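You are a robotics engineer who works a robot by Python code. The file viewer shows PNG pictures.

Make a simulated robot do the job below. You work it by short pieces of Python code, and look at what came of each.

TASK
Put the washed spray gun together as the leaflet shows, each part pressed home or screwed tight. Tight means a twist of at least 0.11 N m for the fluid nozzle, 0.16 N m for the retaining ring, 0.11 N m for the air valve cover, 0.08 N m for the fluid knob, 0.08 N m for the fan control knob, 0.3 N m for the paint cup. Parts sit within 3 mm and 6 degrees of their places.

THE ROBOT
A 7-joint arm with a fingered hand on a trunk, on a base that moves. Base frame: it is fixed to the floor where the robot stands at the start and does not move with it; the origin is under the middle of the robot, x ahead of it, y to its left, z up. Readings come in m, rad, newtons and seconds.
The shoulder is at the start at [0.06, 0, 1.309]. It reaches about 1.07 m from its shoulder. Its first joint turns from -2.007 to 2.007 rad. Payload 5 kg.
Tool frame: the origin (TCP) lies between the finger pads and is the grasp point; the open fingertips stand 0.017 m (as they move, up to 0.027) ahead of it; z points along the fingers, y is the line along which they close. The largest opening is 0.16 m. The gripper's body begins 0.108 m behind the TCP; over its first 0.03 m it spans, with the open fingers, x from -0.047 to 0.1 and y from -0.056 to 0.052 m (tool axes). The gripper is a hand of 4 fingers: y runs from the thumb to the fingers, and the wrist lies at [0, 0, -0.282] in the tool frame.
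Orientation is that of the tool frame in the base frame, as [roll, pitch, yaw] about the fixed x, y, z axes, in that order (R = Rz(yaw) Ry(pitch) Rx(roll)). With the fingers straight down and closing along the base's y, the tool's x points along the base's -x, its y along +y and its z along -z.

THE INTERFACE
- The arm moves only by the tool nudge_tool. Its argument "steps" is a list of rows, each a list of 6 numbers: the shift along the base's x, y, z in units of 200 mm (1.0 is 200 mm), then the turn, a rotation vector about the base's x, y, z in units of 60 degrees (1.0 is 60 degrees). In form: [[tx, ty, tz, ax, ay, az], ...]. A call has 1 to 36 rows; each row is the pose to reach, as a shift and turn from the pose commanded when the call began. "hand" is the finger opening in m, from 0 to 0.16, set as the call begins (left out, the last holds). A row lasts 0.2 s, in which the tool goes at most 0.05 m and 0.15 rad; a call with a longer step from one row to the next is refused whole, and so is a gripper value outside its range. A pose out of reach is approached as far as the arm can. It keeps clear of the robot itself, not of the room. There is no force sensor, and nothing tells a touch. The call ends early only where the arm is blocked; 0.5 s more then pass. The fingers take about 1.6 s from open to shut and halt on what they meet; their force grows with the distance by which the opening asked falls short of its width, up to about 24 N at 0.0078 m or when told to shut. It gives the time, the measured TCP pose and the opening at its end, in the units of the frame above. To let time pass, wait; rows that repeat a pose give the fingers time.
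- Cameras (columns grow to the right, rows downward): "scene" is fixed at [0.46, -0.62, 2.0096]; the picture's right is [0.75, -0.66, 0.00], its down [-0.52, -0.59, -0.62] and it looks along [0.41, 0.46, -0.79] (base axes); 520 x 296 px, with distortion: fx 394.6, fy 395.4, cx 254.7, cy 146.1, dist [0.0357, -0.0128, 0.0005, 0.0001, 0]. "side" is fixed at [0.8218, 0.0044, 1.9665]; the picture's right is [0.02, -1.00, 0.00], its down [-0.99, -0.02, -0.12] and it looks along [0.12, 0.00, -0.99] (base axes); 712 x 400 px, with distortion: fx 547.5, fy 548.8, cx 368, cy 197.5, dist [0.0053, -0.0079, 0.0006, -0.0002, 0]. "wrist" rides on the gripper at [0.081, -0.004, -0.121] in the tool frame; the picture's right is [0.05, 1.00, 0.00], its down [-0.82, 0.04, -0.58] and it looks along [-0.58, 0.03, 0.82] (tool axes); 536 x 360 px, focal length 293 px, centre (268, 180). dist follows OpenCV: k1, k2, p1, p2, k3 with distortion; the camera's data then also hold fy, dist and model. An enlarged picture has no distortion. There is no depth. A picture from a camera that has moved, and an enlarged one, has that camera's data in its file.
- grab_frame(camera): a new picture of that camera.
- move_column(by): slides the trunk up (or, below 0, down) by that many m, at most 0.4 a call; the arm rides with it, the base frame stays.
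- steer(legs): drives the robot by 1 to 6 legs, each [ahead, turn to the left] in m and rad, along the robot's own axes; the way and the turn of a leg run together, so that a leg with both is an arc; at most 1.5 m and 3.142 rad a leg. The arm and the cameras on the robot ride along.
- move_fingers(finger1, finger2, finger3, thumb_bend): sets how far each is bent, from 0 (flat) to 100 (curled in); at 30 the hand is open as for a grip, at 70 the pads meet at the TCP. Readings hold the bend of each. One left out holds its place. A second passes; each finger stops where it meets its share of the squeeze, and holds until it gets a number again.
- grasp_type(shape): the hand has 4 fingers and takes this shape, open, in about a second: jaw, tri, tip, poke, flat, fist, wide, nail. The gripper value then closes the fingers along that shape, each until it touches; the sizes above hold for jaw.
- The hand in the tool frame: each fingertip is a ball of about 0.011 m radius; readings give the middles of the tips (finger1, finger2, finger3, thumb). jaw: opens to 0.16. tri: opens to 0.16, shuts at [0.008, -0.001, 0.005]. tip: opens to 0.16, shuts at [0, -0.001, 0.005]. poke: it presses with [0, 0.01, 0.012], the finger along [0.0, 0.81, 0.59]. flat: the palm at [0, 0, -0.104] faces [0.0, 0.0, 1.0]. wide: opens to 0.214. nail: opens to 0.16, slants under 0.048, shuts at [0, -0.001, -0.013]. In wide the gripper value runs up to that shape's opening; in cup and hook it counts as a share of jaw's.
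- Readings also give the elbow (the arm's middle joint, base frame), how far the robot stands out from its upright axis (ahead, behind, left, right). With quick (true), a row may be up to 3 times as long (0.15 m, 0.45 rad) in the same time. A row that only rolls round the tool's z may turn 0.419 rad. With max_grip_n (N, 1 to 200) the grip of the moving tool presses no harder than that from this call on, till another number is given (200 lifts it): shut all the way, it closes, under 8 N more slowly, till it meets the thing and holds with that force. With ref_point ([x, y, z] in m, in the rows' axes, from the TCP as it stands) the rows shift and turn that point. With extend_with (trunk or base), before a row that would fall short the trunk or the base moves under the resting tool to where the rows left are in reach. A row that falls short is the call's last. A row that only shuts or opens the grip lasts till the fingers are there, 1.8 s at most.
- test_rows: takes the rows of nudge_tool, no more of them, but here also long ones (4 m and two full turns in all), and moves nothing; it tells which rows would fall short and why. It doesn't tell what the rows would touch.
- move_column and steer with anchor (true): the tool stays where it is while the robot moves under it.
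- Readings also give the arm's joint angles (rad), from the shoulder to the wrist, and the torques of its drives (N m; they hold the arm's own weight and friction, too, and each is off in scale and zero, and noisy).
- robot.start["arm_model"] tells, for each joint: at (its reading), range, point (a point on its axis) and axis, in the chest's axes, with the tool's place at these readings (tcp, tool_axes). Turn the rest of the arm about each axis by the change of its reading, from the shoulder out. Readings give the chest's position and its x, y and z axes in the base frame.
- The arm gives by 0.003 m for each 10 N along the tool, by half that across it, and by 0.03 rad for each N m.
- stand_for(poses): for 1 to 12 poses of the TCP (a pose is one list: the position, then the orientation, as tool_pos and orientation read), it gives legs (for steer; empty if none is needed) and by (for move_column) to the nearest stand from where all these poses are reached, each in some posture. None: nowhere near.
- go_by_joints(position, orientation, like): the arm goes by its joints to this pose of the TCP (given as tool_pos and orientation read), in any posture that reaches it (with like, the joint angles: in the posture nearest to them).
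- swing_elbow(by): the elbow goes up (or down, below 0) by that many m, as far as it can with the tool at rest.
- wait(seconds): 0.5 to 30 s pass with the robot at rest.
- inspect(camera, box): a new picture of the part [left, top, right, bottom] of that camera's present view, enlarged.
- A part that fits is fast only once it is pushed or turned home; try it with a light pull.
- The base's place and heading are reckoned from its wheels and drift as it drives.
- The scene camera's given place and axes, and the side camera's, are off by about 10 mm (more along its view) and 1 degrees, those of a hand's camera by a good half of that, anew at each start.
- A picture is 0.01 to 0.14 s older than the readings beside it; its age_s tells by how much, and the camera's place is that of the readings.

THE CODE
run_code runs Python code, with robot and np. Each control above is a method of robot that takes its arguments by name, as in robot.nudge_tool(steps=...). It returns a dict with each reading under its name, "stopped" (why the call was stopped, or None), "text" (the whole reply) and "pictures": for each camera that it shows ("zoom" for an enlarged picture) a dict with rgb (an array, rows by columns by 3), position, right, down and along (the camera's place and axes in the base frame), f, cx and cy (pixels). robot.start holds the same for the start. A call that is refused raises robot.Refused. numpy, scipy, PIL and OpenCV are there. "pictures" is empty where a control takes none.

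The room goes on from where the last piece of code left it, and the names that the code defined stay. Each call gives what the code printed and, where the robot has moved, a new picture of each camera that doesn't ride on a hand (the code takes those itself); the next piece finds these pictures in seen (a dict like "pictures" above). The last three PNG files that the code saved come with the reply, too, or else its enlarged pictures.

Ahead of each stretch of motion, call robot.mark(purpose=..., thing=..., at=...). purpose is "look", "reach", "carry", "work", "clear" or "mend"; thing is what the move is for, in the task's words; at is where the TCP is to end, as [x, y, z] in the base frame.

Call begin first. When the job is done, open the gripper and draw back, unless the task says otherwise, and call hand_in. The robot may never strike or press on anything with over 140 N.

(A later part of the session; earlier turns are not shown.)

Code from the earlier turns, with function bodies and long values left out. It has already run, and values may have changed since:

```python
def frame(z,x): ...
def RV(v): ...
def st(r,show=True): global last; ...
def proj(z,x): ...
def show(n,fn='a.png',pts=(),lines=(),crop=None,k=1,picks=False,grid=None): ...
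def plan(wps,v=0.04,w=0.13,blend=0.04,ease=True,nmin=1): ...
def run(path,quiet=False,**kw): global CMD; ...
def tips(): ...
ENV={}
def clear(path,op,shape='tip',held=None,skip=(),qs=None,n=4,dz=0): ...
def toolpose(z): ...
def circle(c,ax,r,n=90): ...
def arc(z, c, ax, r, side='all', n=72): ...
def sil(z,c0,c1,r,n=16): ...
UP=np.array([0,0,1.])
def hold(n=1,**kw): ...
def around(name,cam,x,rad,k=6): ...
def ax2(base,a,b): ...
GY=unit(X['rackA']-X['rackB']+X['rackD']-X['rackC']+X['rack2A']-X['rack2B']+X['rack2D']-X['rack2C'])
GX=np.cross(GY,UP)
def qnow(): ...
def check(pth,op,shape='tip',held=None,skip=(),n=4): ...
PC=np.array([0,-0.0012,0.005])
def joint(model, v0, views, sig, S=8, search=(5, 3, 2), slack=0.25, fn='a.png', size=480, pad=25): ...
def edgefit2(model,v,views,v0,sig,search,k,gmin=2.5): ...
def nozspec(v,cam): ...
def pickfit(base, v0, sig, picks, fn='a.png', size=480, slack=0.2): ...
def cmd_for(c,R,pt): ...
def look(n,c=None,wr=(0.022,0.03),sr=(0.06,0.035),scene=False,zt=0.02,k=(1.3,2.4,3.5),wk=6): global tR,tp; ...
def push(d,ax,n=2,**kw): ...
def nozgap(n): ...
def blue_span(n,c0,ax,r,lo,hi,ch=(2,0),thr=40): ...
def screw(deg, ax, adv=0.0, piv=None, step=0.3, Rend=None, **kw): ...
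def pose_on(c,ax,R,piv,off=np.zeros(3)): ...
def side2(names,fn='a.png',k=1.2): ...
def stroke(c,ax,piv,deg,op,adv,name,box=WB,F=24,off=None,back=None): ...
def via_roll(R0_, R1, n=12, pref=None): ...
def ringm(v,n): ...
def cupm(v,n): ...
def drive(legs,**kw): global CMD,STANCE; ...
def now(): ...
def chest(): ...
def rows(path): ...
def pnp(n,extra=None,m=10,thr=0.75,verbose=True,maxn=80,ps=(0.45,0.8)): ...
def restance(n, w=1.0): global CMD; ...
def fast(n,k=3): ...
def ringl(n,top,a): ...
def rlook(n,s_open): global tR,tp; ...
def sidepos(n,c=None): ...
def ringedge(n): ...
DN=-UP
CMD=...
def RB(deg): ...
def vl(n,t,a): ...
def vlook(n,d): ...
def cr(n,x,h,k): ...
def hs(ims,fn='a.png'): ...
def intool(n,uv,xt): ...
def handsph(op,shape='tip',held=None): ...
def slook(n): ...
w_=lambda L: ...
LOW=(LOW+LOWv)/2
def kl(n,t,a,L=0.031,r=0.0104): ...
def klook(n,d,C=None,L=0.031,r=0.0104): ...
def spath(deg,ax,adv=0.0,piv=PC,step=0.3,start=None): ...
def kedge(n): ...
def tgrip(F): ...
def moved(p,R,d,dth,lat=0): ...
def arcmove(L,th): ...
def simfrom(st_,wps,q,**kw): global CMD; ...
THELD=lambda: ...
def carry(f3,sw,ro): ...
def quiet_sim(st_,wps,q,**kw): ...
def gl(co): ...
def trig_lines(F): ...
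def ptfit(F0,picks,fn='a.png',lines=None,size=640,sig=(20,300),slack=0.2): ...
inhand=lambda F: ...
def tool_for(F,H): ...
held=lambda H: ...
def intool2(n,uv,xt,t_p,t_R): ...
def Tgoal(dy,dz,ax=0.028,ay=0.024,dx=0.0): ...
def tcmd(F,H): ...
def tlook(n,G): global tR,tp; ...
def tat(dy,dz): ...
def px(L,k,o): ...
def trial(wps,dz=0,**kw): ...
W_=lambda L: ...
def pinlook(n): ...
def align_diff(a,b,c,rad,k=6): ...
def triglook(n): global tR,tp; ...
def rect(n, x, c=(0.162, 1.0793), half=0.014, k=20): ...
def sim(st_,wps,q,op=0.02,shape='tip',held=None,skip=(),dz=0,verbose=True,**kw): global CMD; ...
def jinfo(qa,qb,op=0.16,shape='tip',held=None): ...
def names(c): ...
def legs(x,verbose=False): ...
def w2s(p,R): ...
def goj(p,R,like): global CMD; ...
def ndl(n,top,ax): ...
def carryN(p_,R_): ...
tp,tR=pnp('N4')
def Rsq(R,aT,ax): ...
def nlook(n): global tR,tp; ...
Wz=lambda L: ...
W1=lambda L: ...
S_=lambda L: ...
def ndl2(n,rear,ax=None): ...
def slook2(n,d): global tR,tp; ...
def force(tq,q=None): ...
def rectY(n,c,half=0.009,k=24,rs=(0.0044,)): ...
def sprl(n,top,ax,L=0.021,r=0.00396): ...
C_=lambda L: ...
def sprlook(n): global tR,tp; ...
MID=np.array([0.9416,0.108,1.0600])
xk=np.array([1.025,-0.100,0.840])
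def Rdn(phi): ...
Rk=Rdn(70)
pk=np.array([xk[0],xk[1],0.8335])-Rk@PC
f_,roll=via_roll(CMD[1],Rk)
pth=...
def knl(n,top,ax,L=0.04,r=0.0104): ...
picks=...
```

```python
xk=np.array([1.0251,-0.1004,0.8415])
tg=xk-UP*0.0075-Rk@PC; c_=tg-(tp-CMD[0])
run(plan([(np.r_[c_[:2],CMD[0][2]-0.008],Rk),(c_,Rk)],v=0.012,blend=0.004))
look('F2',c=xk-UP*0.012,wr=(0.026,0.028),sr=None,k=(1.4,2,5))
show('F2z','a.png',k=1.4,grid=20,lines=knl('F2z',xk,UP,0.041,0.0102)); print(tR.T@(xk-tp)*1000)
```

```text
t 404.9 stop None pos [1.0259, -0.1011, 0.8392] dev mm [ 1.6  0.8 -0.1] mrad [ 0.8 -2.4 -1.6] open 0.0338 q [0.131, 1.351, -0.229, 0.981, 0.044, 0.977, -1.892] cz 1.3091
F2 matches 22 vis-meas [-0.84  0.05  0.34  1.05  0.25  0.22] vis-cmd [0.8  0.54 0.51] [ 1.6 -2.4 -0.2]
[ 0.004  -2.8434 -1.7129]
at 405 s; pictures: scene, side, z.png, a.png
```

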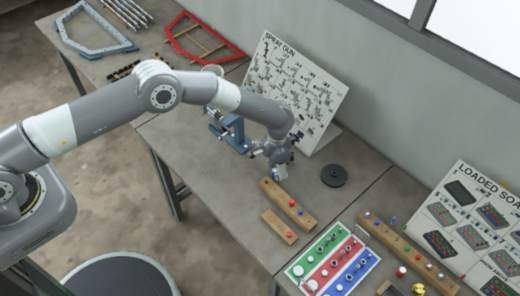

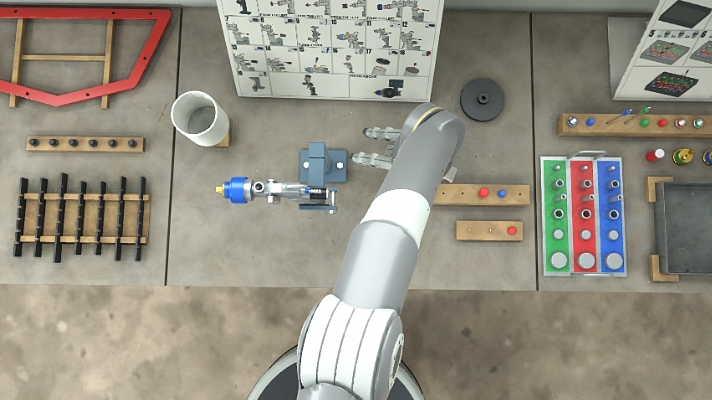

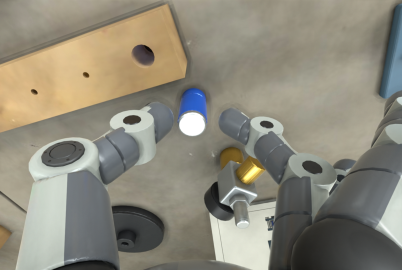

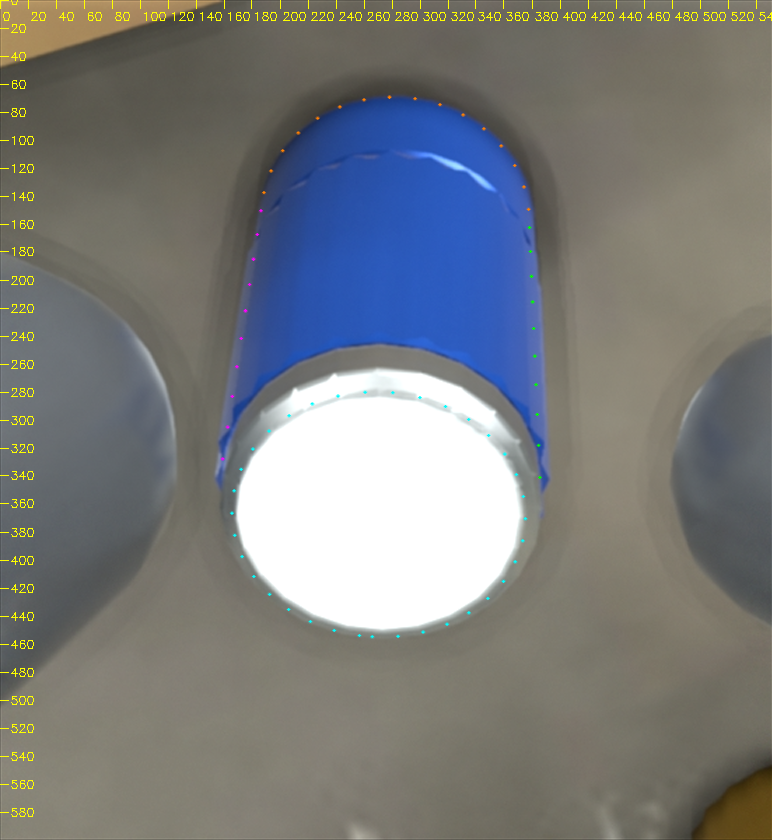

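```python
c_=CMD[0]-Rk[:,1]*0.002-UP*0.001
run([(c_,Rk)],quiet=True)
hold(2,hand=0.0,max_grip_n=24); tips()
around('F3z','wrist',xk-UP*0.012,(0.026,0.028))
ENV.pop('fluid',None)
robot.mark(purpose='carry',thing='fluid knob',at=[0.9416,0.076,1.06])
p0=CMD[0].copy()
run([(p0+UP*d*1e-3,CMD[1]) for d in(5,15,30)]); tips()
look('F4',wr=(0.026,0.028),sr=None,zt=0.014,scene=(0.03,0.04),k=(1.6,2,5))
hs([show('F3z',None,k=1.3),show('F4z',None,k=1.3,grid=20)],'a.png')
```

```text
t 407.4 stop None pos [1.0233, -0.1043, 0.8366] dev mm [-0.4 -0.5 -1.7] mrad [ 0.8 -2.4 -1.6] open 0.0196 q [0.136, 1.351, -0.227, 0.986, 0.045, 0.97, -1.894] cz 1.3091
tips [[0.0302, 0.1061, -0.0017], [0.0004, 0.0162, 0.0057], [-0.03, 0.104, 0.0013], [-0.0004, -0.0208, 0.0037]] bend [18.0, 68.0, 19.0, 65.0] open 0.0196
t 408.5 stop None pos [1.0245, -0.1047, 0.8678] dev mm [ 0.9 -0.9 -0.5] mrad [ 0.8 -2.4 -1.6] open 0.0184 q [0.131, 1.288, -0.227, 1.031, 0.031, 0.99, -1.901] cz 1.3091
tips [[0.0305, 0.0939, 0.0036], [0.0004, 0.0162, 0.0057], [-0.0303, 0.0949, 0.0046], [-0.0004, -0.0208, 0.0037]] bend [27.0, 68.0, 27.0, 65.0] open 0.0184
F4 matches 20 vis-meas [-0.67  0.84 -0.64  0.83  0.17  0.02] vis-cmd [-0.11 -0.19 -0.92] [ 1.6 -3.1 -0.5]
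at 409 s; pictures: scene, side, z.png, c.png, a.png
```

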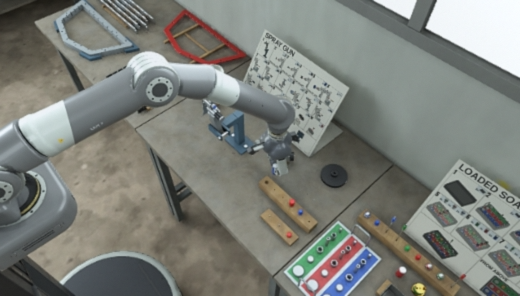

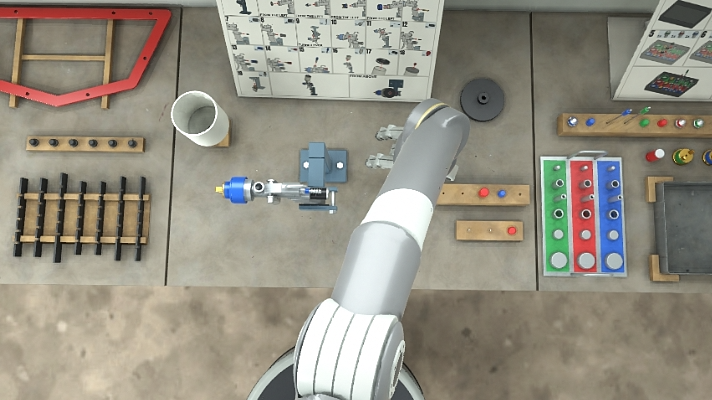

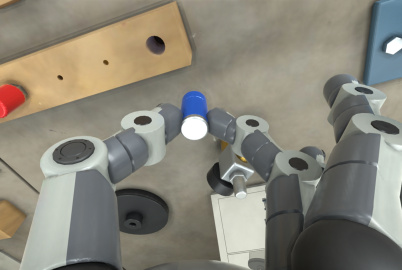

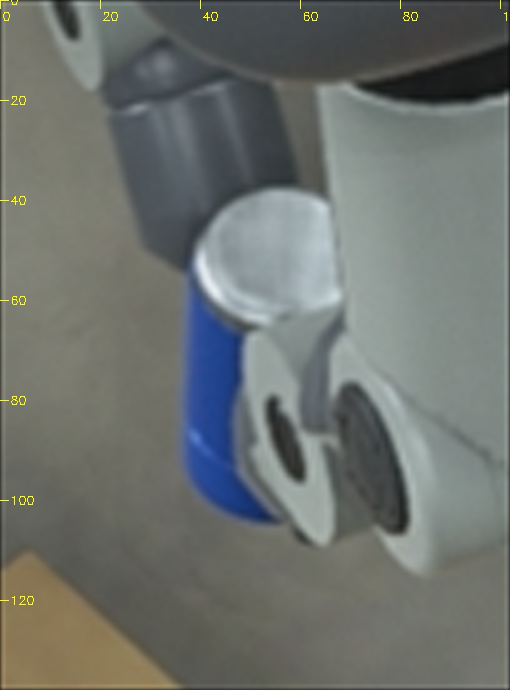

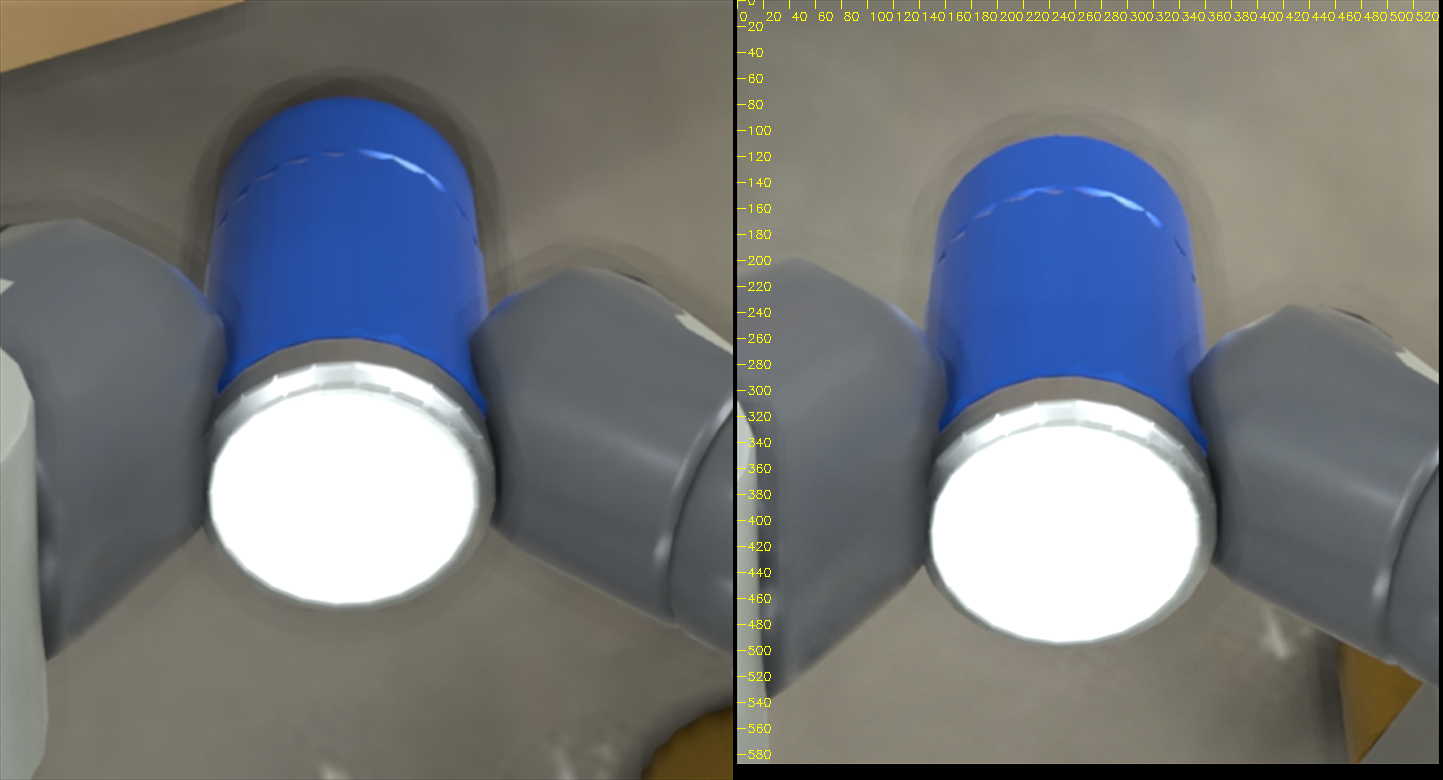

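```python
W_=lambda L:[(u-737,v) for u,v in L]
def knobpicks(wt,wb,ws): return [(('a',0,9.02),wt),(('a',41,10.06,'near'),wb),(('s',8,30,10.55),ws)]
picks={'F4z':(1.3,knobpicks(W_([(931,532),(1199,535),(1066,426),(1066,641),(975,613),(1160,612)]),W_([(1066,135),(985,163),(1148,165)]),W_([(931,280),(1198,290)]))),
       'F4c':(5,[(('a',41,10.06,'near'),[(265,523),(205,500)]),(('a',0,9.02),[(280,189),(230,207),(206,258),(268,314)]),(('s',8,30,10.55),[(183,400)])])}
v=pickfit(UP,np.r_[(tp+tR@[0,-0.001,-0.004])*1000,0,0],np.array([3,3,3,50,50]),picks)
kT=tR.T@(v[:3]/1000-tp); kaT=tR.T@(-ax2(UP,v[3],v[4])); kfT=kT+kaT*0.041; print(kT*1000,kaT,kfT*1000)
hk=np.array([np.r_[kT+kaT*z,0.0105] for z in(0.01,0.02,0.031)]+[np.r_[kT+kaT*0.039+d,0.002] for d in([0.0085,0,0],[-0.0085,0,0],[0,0.0085,0],[0,-0.0085,0])])
RK1=Rsq(RB(30),kaT,GY); preK=MID-GY*(0.0273+0.006)-RK1@kfT
g_,_=via_roll(CMD[1],RK1)
wps=[(CMD[0]+np.array([-0.008,-0.005,0.04]),g_(0.05)),(np.array([0.96,-0.07,1.02]),g_(0.7)),(preK-GY*0.03,g_(0.99)),(preK,RK1)]
pth=plan(wps); check(pth,0.018,'tip',hk)
for ph in(38,35,30,-30,-35,-40):
    print(ph,[clear([(MID-GY*(0.035-0.003-0.007)-RB(ph)@PC,RB(ph))],op,'tip',hd,('spr2_in','stem_in','needle_in','barrel'),n=2) for op,hd in((0.018,np.array([[0,0,0,0.001]])),(0.026,None))])
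```

```text
fit [1026.05 -102.07  870.72   20.01   18.88] sd [0.23 0.11 0.32 2.98 1.99] slack [-0.02  0.01 -0.4  -0.17] 
 res [ 0.6 -0.  -1.  -1.5 -0.7  0.6  0.3 -1.1 -0.  -0.7 -0.2 -0.5  0.2  0.1  0.1  0.6 -0.1  0.4]
[-2.0666 -1.0941 -3.3506] [ 0.0147 -0.0272  0.9995] [-1.4638 -2.2086 37.6298]
16 every row is in reach ik 0.0 minmargin [1.33 1.27 2.35 0.78 2.65 0.57 0.78] qend [ 0.59  1.41  0.2   1.04  0.22  2.24 -2.21]
   [('spr2_in', 'held', 15, 5), ('cover_in', 'held', 15, 11), ('stem_in', 'held', 15, 17), ('reg', 'spare', 0, 18)]
38 [[('cover_in', 'thumb', 0, 2), ('lowb', 'thumb', 0, 9)], [('cover_in', 'thumb', 0, 3), ('lowb', 'thumb', 0, 10)]]
35 [[('cover_in', 'thumb', 0, 3), ('lowb', 'thumb', 0, 10)], [('cover_in', 'thumb', 0, 4), ('lowb', 'thumb', 0, 11)]]
30 [[('cover_in', 'thumb', 0, 5), ('lowb', 'thumb', 0, 12)], [('cover_in', 'thumb', 0, 6), ('lowb', 'thumb', 0, 12)]]
-30 [[('post', 'f3', 0, 4), ('beam', 'spare', 0, 4)], [('post', 'f3', 0, 4), ('cover_in', 'f2', 0, 6)]]
-35 [[('beam', 'spare', 0, -1), ('cover_in', 'f2', 0, 3)], [('post', 'f3', 0, 4), ('beam', 'f3', 0, 4)]]
-40 [[('beam', 'spare', 0, -6), ('cover_in', 'f2', 0, 1)], [('cover_in', 'f2', 0, 2), ('beam', 'f3', 0, 4)]]
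at 409 s; pictures: scene, side, a.png
```

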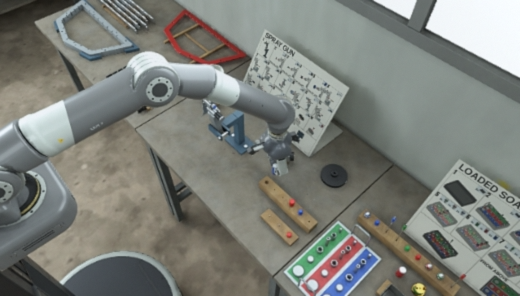

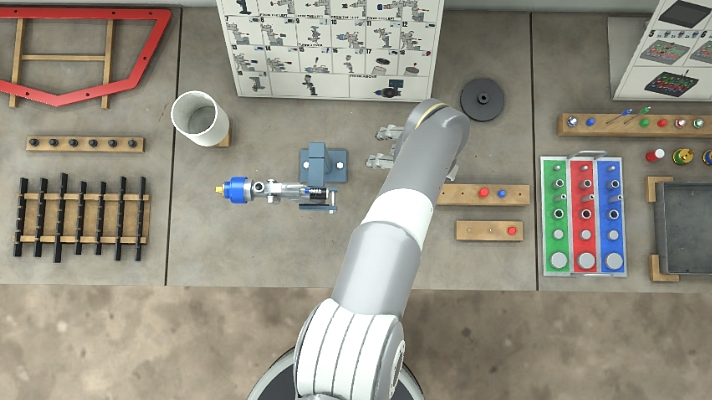

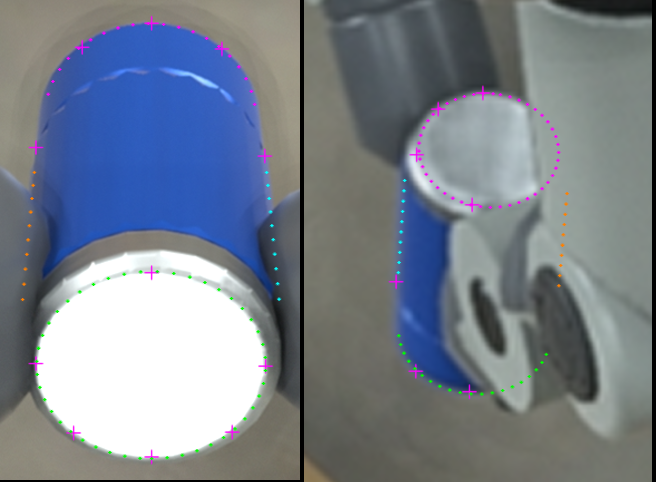

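```python
RK1=Rsq(RB(-145),kaT,GY); preK=MID-GY*(0.0273+0.007)-RK1@kfT
g_,roll=via_roll(CMD[1],RK1,pref=3.6); print(roll)
wps=[(CMD[0]+np.array([-0.008,0.0,0.07]),g_(0.03,0.03)),(np.array([0.985,-0.1,1.02]),g_(0.25,0.25)),(np.array([0.965,-0.085,1.055]),g_(0.55,0.5)),(np.array([0.95,-0.05,1.06]),g_(0.85,0.75)),(preK-GY*0.03,g_(0.99,0.98)),(preK,RK1)]
def planr(wps,v=0.04,w=0.13,wr=0.14,**kw): return plan(wps,v=v,w=wr,**kw)
pth=plan(wps,w=0.14); check(pth,0.018,'tip',hk,n=5)
for ph in(-134,-138,-215,-218,-222):
    print(ph,[clear([(MID-GY*(0.032-0.006)-RB(ph)@PC,RB(ph))],op,'tip',hd,('spr2_in','stem_in','needle_in','barrel'),n=3) for op,hd in((0.018,np.array([[0,0,0,0.001]])),(0.028,None))])
```

```text
3.715083115876747
32 every row is in reach ik 0.0001 minmargin [1.51 1.2  2.22 0.64 2.62 0.   1.11] qend [ 0.34  1.47 -0.29  0.94  0.12  2.86  0.3 ]
   [('spr2_in', 'held', 31, 6), ('cover_in', 'held', 31, 12), ('stem_in', 'held', 31, 18), ('reg', 'spare', 0, 18), ('lowb', 'held', 31, 27)]
-134 [[('cover_in', 'f2', 0, -1), ('clampbolt', 'spare', 0, 4), ('lowb', 'f2', 0, 8)], [('cover_in', 'f2', 0, 0), ('lowb', 'f2', 0, 8), ('clampbolt', 'f1', 0, 13)]]
-138 [[('cover_in', 'f2', 0, 1), ('lowb', 'f2', 0, 9), ('clampbolt', 'spare', 0, 10)], [('cover_in', 'f2', 0, 2), ('lowb', 'f2', 0, 9), ('handle2', 'f2', 0, 15)]]
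-215 [[('cover_in', 'thumb', 0, 3), ('lowb', 'thumb', 0, 12), ('handle2', 'thumb', 0, 20)], [('cover_in', 'thumb', 0, 4), ('lowb', 'thumb', 0, 12), ('handle2', 'thumb', 0, 18)]]
-218 [[('cover_in', 'thumb', 0, 2), ('lowb', 'thumb', 0, 11), ('handle2', 'thumb', 0, 19)], [('cover_in', 'thumb', 0, 3), ('lowb', 'thumb', 0, 11), ('handle2', 'thumb', 0, 17)]]
-222 [[('cover_in', 'thumb', 0, 0), ('lowb', 'thumb', 0, 10), ('handle2', 'thumb', 0, 18)], [('cover_in', 'thumb', 0, 1), ('lowb', 'thumb', 0, 10), ('handle2', 'thumb', 0, 16)]]
at 409 s; pictures: scene, side
```

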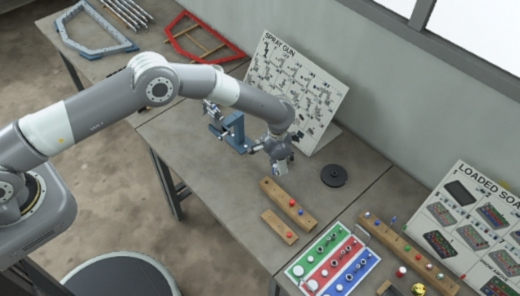

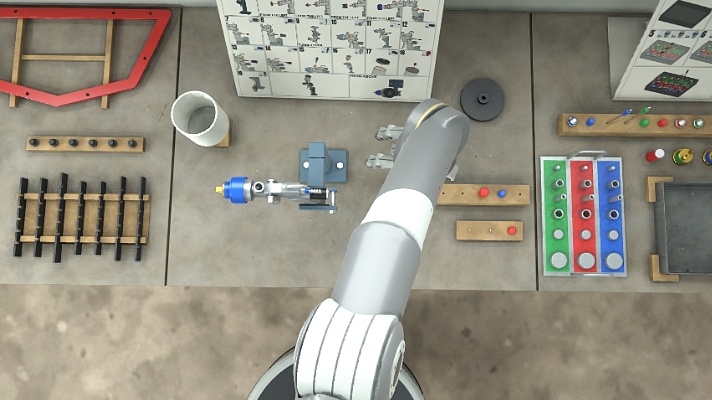

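```python
RK0=RK1@RV([0,0,-np.radians(185)]); g_,roll=via_roll(CMD[1],RK0); print(roll)
pA=preK-GY*0.075
p1=plan([(CMD[0]+np.array([-0.008,-0.005,0.04]),g_(0.05)),(np.array([0.965,-0.08,1.01]),g_(0.65)),(pA,RK0)],w=0.14,ease=False)
p1=[((CMD[0]+p1[0][0])/2,CMD[1])]+p1
ts=[0.09,0.21,0.335,0.46,0.585,0.71,0.83,0.93,0.99,1]; ys=[0.12,0.24,0.35,0.46,0.57,0.68,0.79,0.89,0.96,1]
p2=[(pA+(preK-pA)*y,RK0@RV([0,0,np.radians(185)*t])) for t,y in zip(ts,ys)]
pth=p1+p2
if check(pth,0.018,'tip',hk,n=6):
    run(pth); tips()
def klook2(n,C,L=0.041):
    global tp,tR
    fast(n); tp,tR=pnp(n); e_w=tp+tR@kT; a_=tR@kaT; f_w=e_w+a_*L
    around(n+'z','wrist',(e_w+C)/2,(0.02,0.04)); around(n+'s','side',(e_w+C)/2+GY*0.005,(np.linalg.norm(C-e_w)/2+0.014,0.018))
    Ls=lambda m:knl(m,e_w,-a_,L,0.0102)+[circle(C,GY,0.0073,60),circle(MID-GY*0.0267,GY,0.00396,40)]
    hs([show(n+'z',None,k=1.1,grid=50,lines=Ls(n+'z')),show(n+'s',None,k=3.6,grid=20,lines=Ls(n+'s'))],'a.png')
    import os; os.remove('z.png'); print('front-C',(np.array([GX,GY,UP])@(f_w-C)*1000).round(2),'axis',(np.array([GX,GY,UP])@a_*1000).round(1)); tips()
klook2('F5',MID)
```

```text
0.48622399968723784
24 every row is in reach ik 0.0001 minmargin [1.31 1.09 2.27 0.53 2.68 0.   0.49] qend [ 0.34  1.47 -0.29  0.94  0.12  2.86  0.3 ]
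   [('spr2_in', 'held', 23, 6), ('cover_in', 'held', 23, 12), ('stem_in', 'held', 23, 18), ('reg', 'spare', 0, 18), ('clampbolt', 'spare', 21, 22), ('clamp', 'spare', 21, 24)]
Traceback (most recent call last):
  File "code284", line 10, in <module>
    run(pth); tips()
    ~~~^^^^^
  File "code19", line 51, in run
    seg=path[i:i+36]; r=st(robot.nudge_tool(steps=rows(seg),**kw),False); CMD=[seg[-1][0].copy(),seg[-1][1].copy()]
                           ~~~~~~~~~~~~~~~~^^^^^^^^^^^^^^^^^^^^^^
Refused: row 15 steps farther than a row can; nothing moved
at 409 s; pictures: scene, side
```

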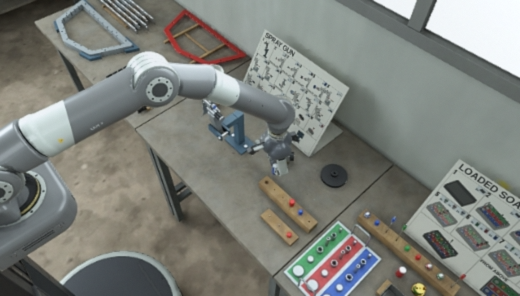

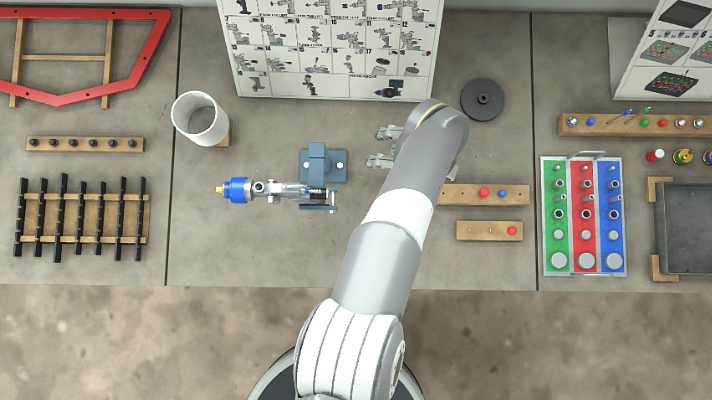

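```python
def klook2(n,C,L=0.041):
    global tp,tR
    fast(n); tp,tR=pnp(n); e_w=tp+tR@kT; a_=tR@kaT; f_w=e_w+a_*L
    around(n+'z','wrist',(e_w+C)/2,(0.02,0.04)); around(n+'s','side',(e_w+C)/2+GY*0.005,(np.linalg.norm(C-e_w)/2+0.014,0.018))
    Ls=lambda m:knl(m,e_w,-a_,L,0.0102)+[circle(C,GY,0.0073,60),circle(MID-GY*0.0267,GY,0.00396,40)]
    hs([show(n+'z',None,k=1.1,grid=50,lines=Ls(n+'z')),show(n+'s',None,k=3.6,grid=20,lines=Ls(n+'s'))],'a.png')
    import os; os.remove('z.png'); print('front-C',(np.array([GX,GY,UP])@(f_w-C)*1000).round(2),'axis',(np.array([GX,GY,UP])@a_*1000).round(1)); tips()
pth=p1+[(p-GY*0.004*t,R) for (p,R),t in zip(p2,ys)]
run(pth+[pth[-1]],quick=True)
klook2('F5',MID)
```

```text
t 413.8 stop None pos [0.9415, 0.0296, 1.0577] dev mm [-0.4  0.9  0. ] mrad [ 2.9  0.1 -2.6] open 0.0186 q [0.347, 1.475, -0.29, 0.923, 0.103, 2.88, 0.29] cz 1.3092
F5 matches 0 vis-meas [0. 0. 0. 0. 0. 0.] vis-cmd [0.26 0.05 0.06] [ 2.4 -1.4 -2.2]
front-C [  0.34 -38.26   0.14] axis [   2.2 1000.     2.3]
tips [[0.0305, 0.0939, 0.0036], [0.0004, 0.0162, 0.0057], [-0.0303, 0.0949, 0.0046], [-0.0004, -0.0208, 0.0037]] bend [27.0, 68.0, 27.0, 65.0] open 0.0186
at 414 s; pictures: scene, side, a.png
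```

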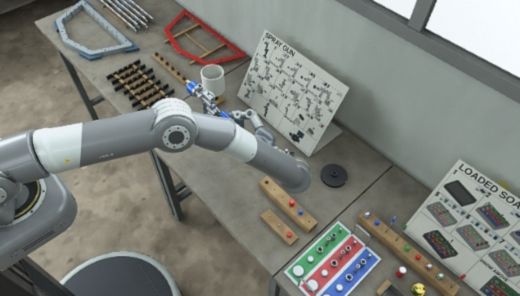

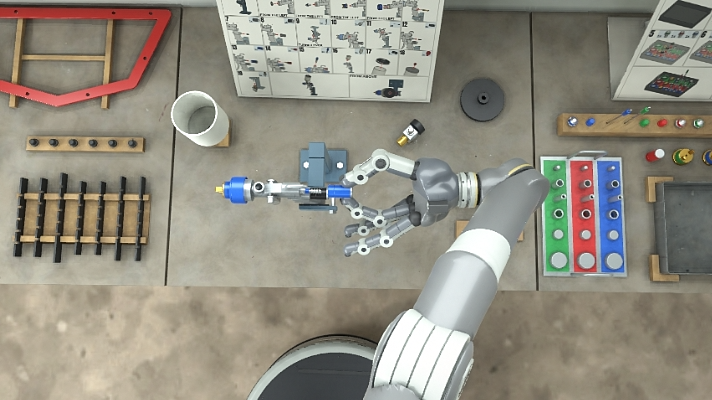

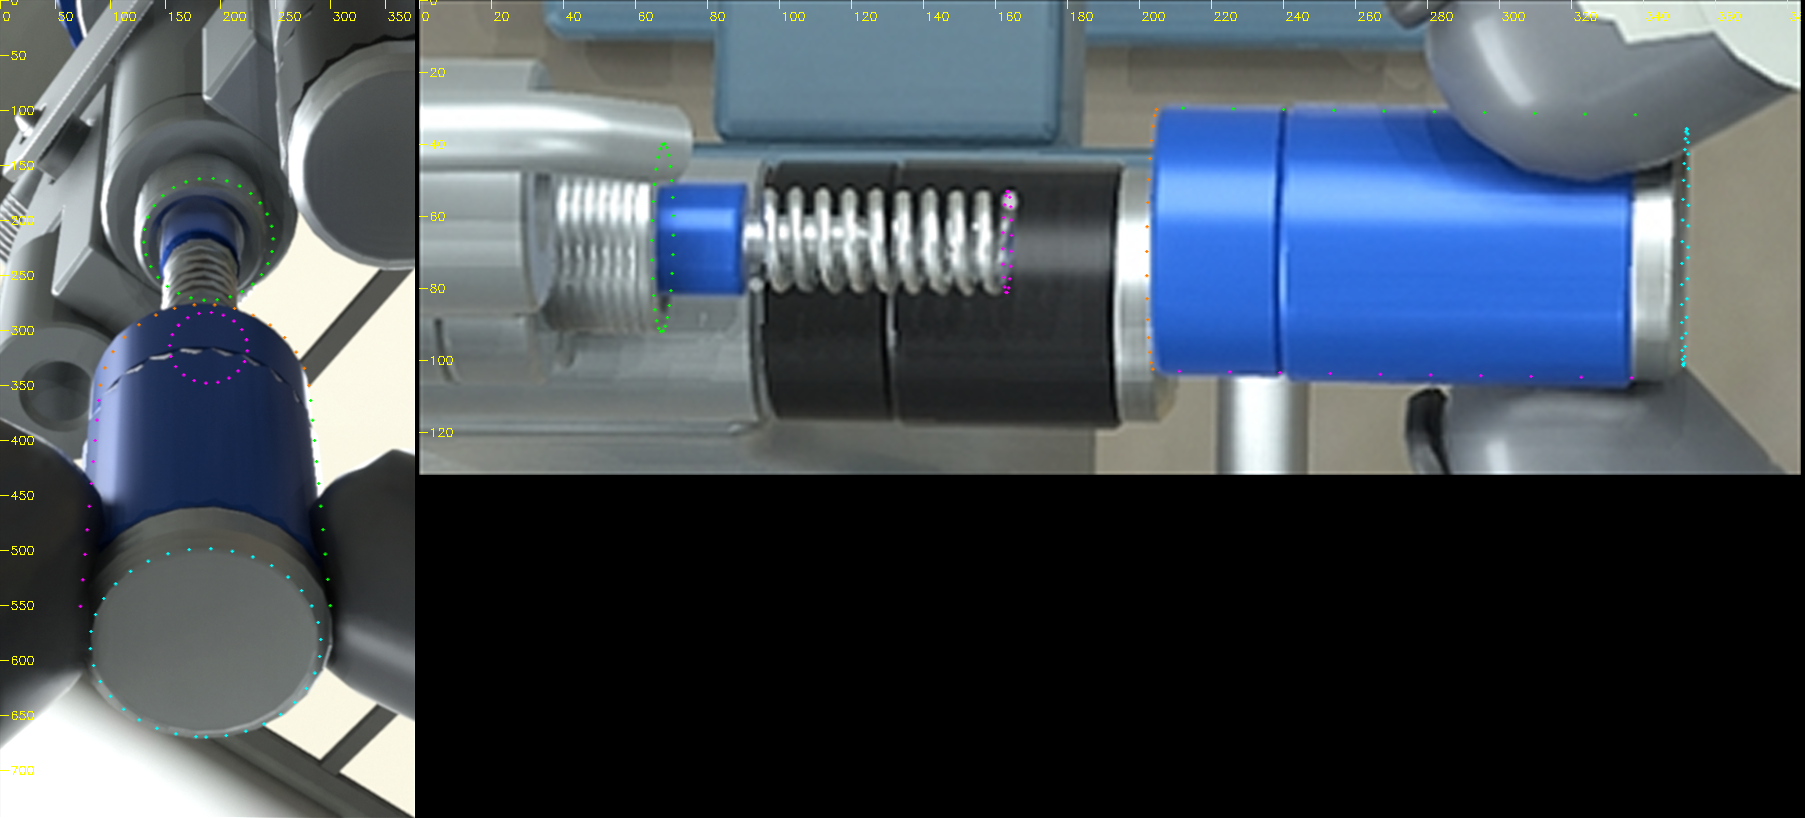

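```python
robot.mark(purpose='work',thing='fluid knob',at=[0.9416,0.078,1.06])
p0=CMD[0].copy()
run([(p0+GY*d*1e-3,CMD[1]) for d in(6,15,24,31,35)])
klook2('F6',MID)
uv=proj('F6z',MID); hs([show('F6z',None,k=3.5,crop=(uv[0]-120,uv[1]-130,uv[0]+120,uv[1]+70),grid=20,lines=[circle(MID,GY,0.0073,90),circle(MID+GY*0.009,GY,0.0104,90),arc('F6z',tp+tR@kfT,GY,0.01006,'near')]),show('F6s',None,k=7,crop=(20,15,130,120),grid=10)],'b.png')
```

```text
t 415.1 stop None pos [0.9422, 0.0631, 1.0576] dev mm [ 0.4 -0.6 -0.1] mrad [ 3.  -3.9 -2.5] open 0.0186 q [0.316, 1.422, -0.237, 1.028, 0.26, 2.669, 0.438] cz 1.3071
F6 matches 0 vis-meas [0. 0. 0. 0. 0. 0.] vis-cmd [ 0.67 -0.78 -0.67] [ 2.6 -4.1 -1.8]
front-C [ 0.72 -4.09 -0.57] axis [   1.8 1000.     2.5]
tips [[0.0305, 0.0939, 0.0036], [0.0004, 0.0162, 0.0057], [-0.0303, 0.0949, 0.0046], [-0.0004, -0.0208, 0.0037]] bend [27.0, 68.0, 27.0, 65.0] open 0.0186
at 415 s; pictures: scene, side, a.png, b.png
```

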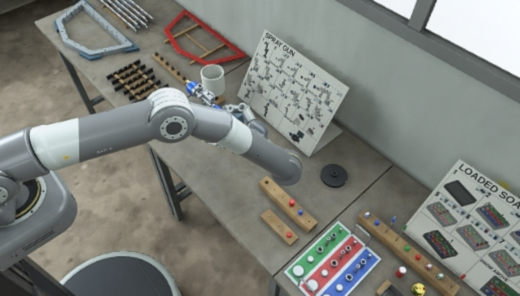

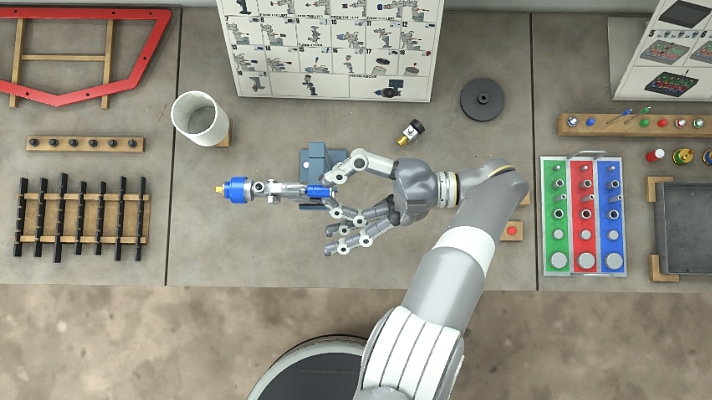

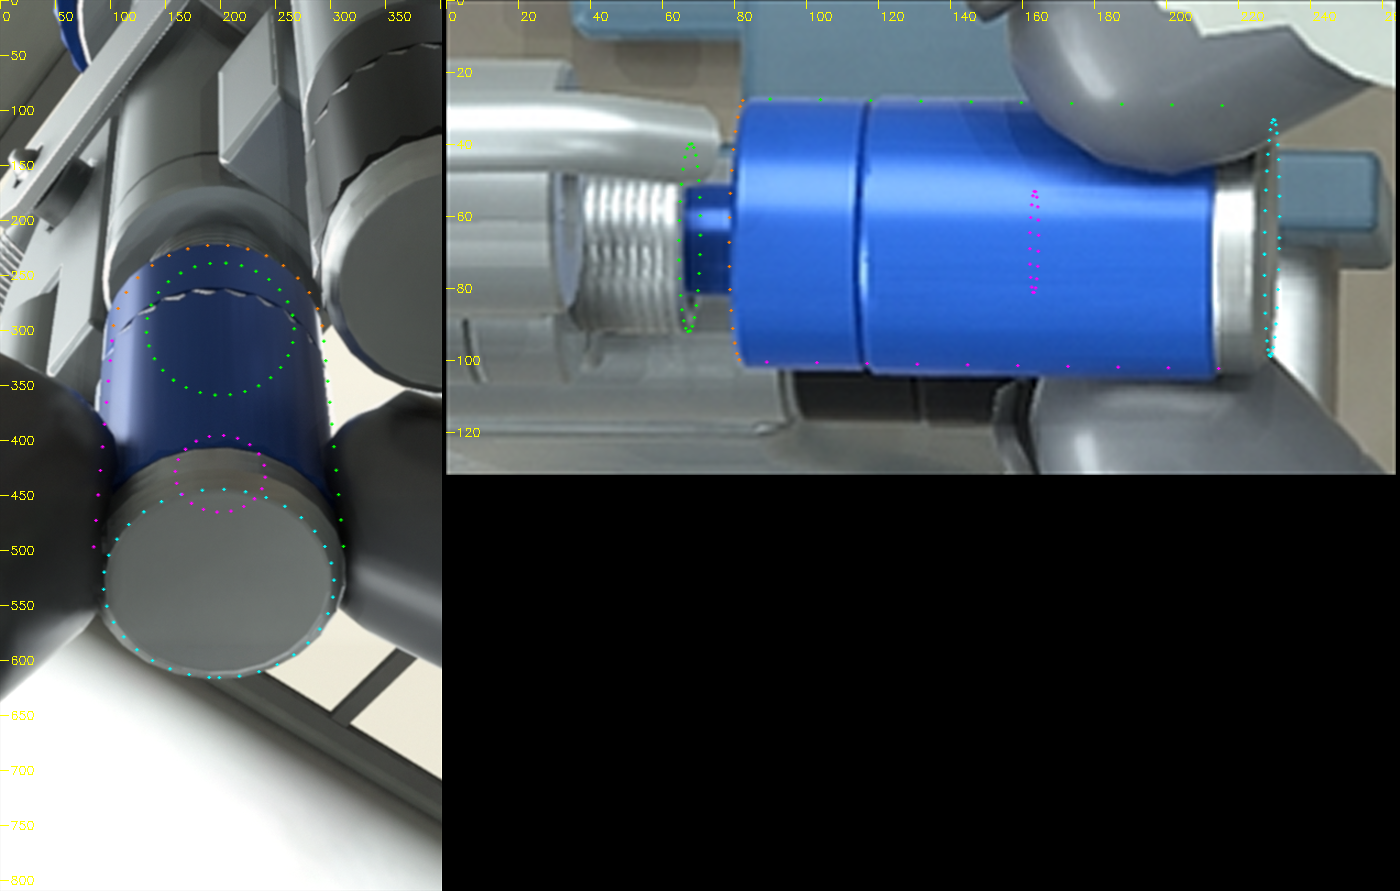

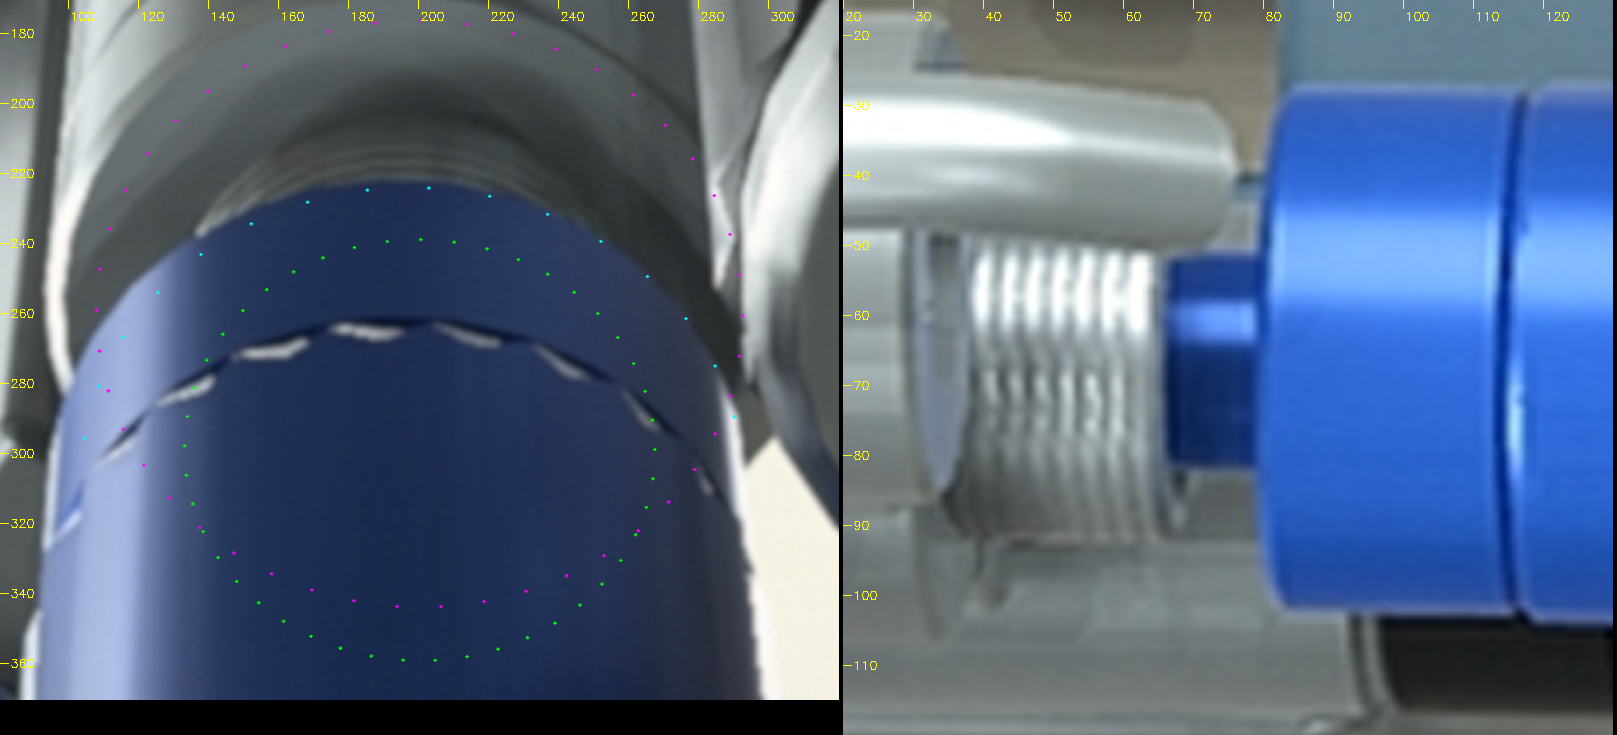

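```python
t5,R5=toolpose('F5z')
hs([rectY('F5z',MID,half=0.013,k=17,rs=(0.0055,0.0069)),rectY('F5z',MID+GY*0.009,half=0.013,k=17,rs=(0.011,)),rectY('F6z',MID+GY*0.009,half=0.013,k=17,rs=(0.011,0.0073)),rectY('F6z',MID-GY*0.0041,half=0.013,k=17,rs=(0.0102,))],'a.png')
hs([rectY('F5z',LOW-GY*0.023,half=0.013,k=17,rs=(0.009,)),rectY('F6z',LOW-GY*0.023,half=0.013,k=17,rs=(0.009,)),rectY('F6z',MID-GY*0.0451,half=0.013,k=17,rs=(0.009,))],'b.png')
```

```text
at 415 s; pictures: a.png, b.png
```

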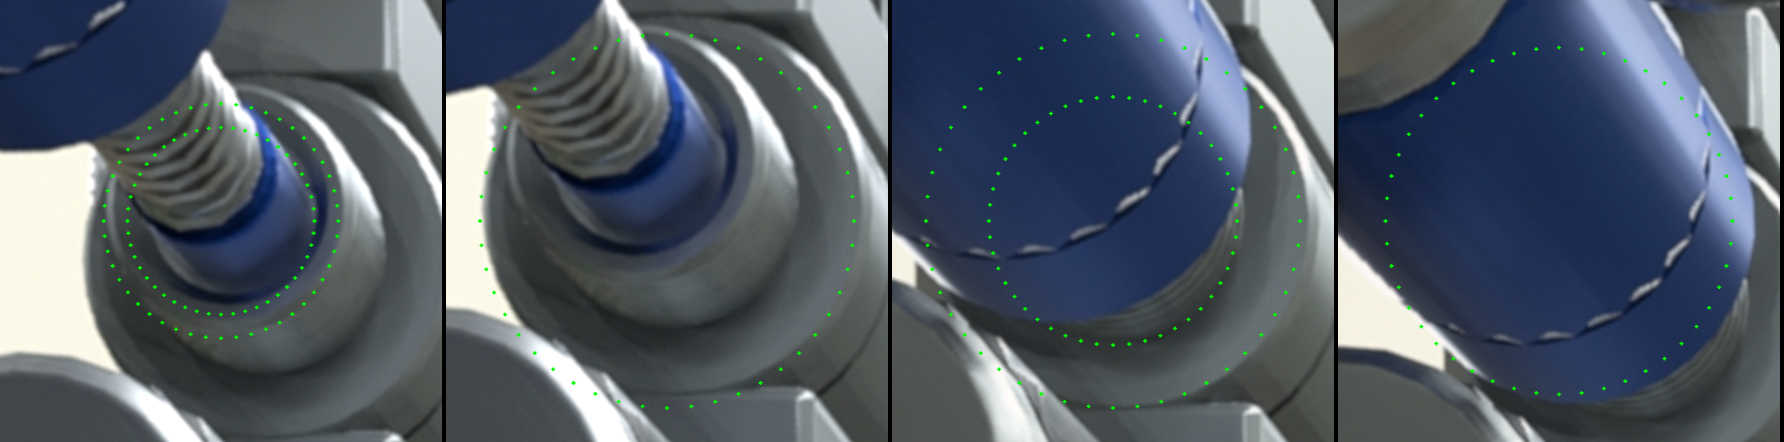

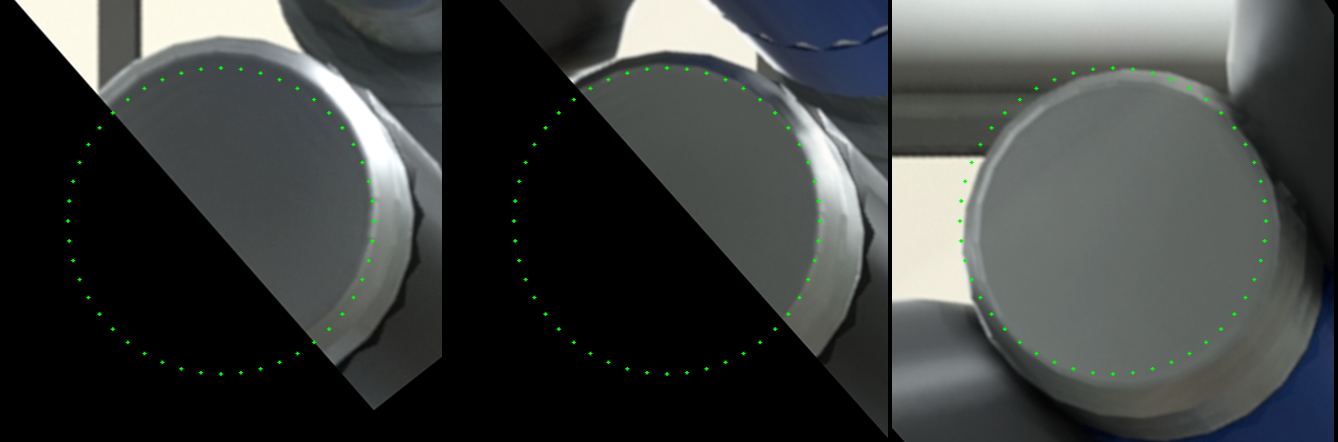

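```python
p0=CMD[0]-GX*0.0003+UP*0.0004; t1=np.array(last['joint torques'])
run([(p0+GY*d*1e-3,CMD[1]) for d in(2,4.5,7,9.5,11.5)])
klook2('F7',MID); print(force(np.array(last['joint torques'])-t1))
show('F7s','b.png',k=7,crop=(10,10,220,120),grid=10)
```

```text
t 416.2 stop None pos [0.9414, 0.0731, 1.058] dev mm [-0.  -2.1 -0.1] mrad [ 2.4 -2.9 -0.7] open 0.0186 q [0.361, 1.407, -0.122, 1.047, 0.298, 2.506, 0.576] cz 1.3103
F7 matches 0 vis-meas [0. 0. 0. 0. 0. 0.] vis-cmd [ 0.25 -2.95  0.09] [ 1.8 -4.3  0.1]
front-C [-0.09  5.24  0.55] axis [  -0.1 1000.     1.7]
tips [[0.0305, 0.0939, 0.0036], [0.0004, 0.0162, 0.0057], [-0.0303, 0.0949, 0.0046], [-0.0004, -0.0208, 0.0037]] bend [27.0, 68.0, 27.0, 65.0] open 0.0186
(array([ 3. ,  5.6, -1.1]), array([ 0.57,  0.27,  0.93,  0.12,  0.12, -0.21,  0.08]))
at 416 s; pictures: scene, side, a.png, b.png
```

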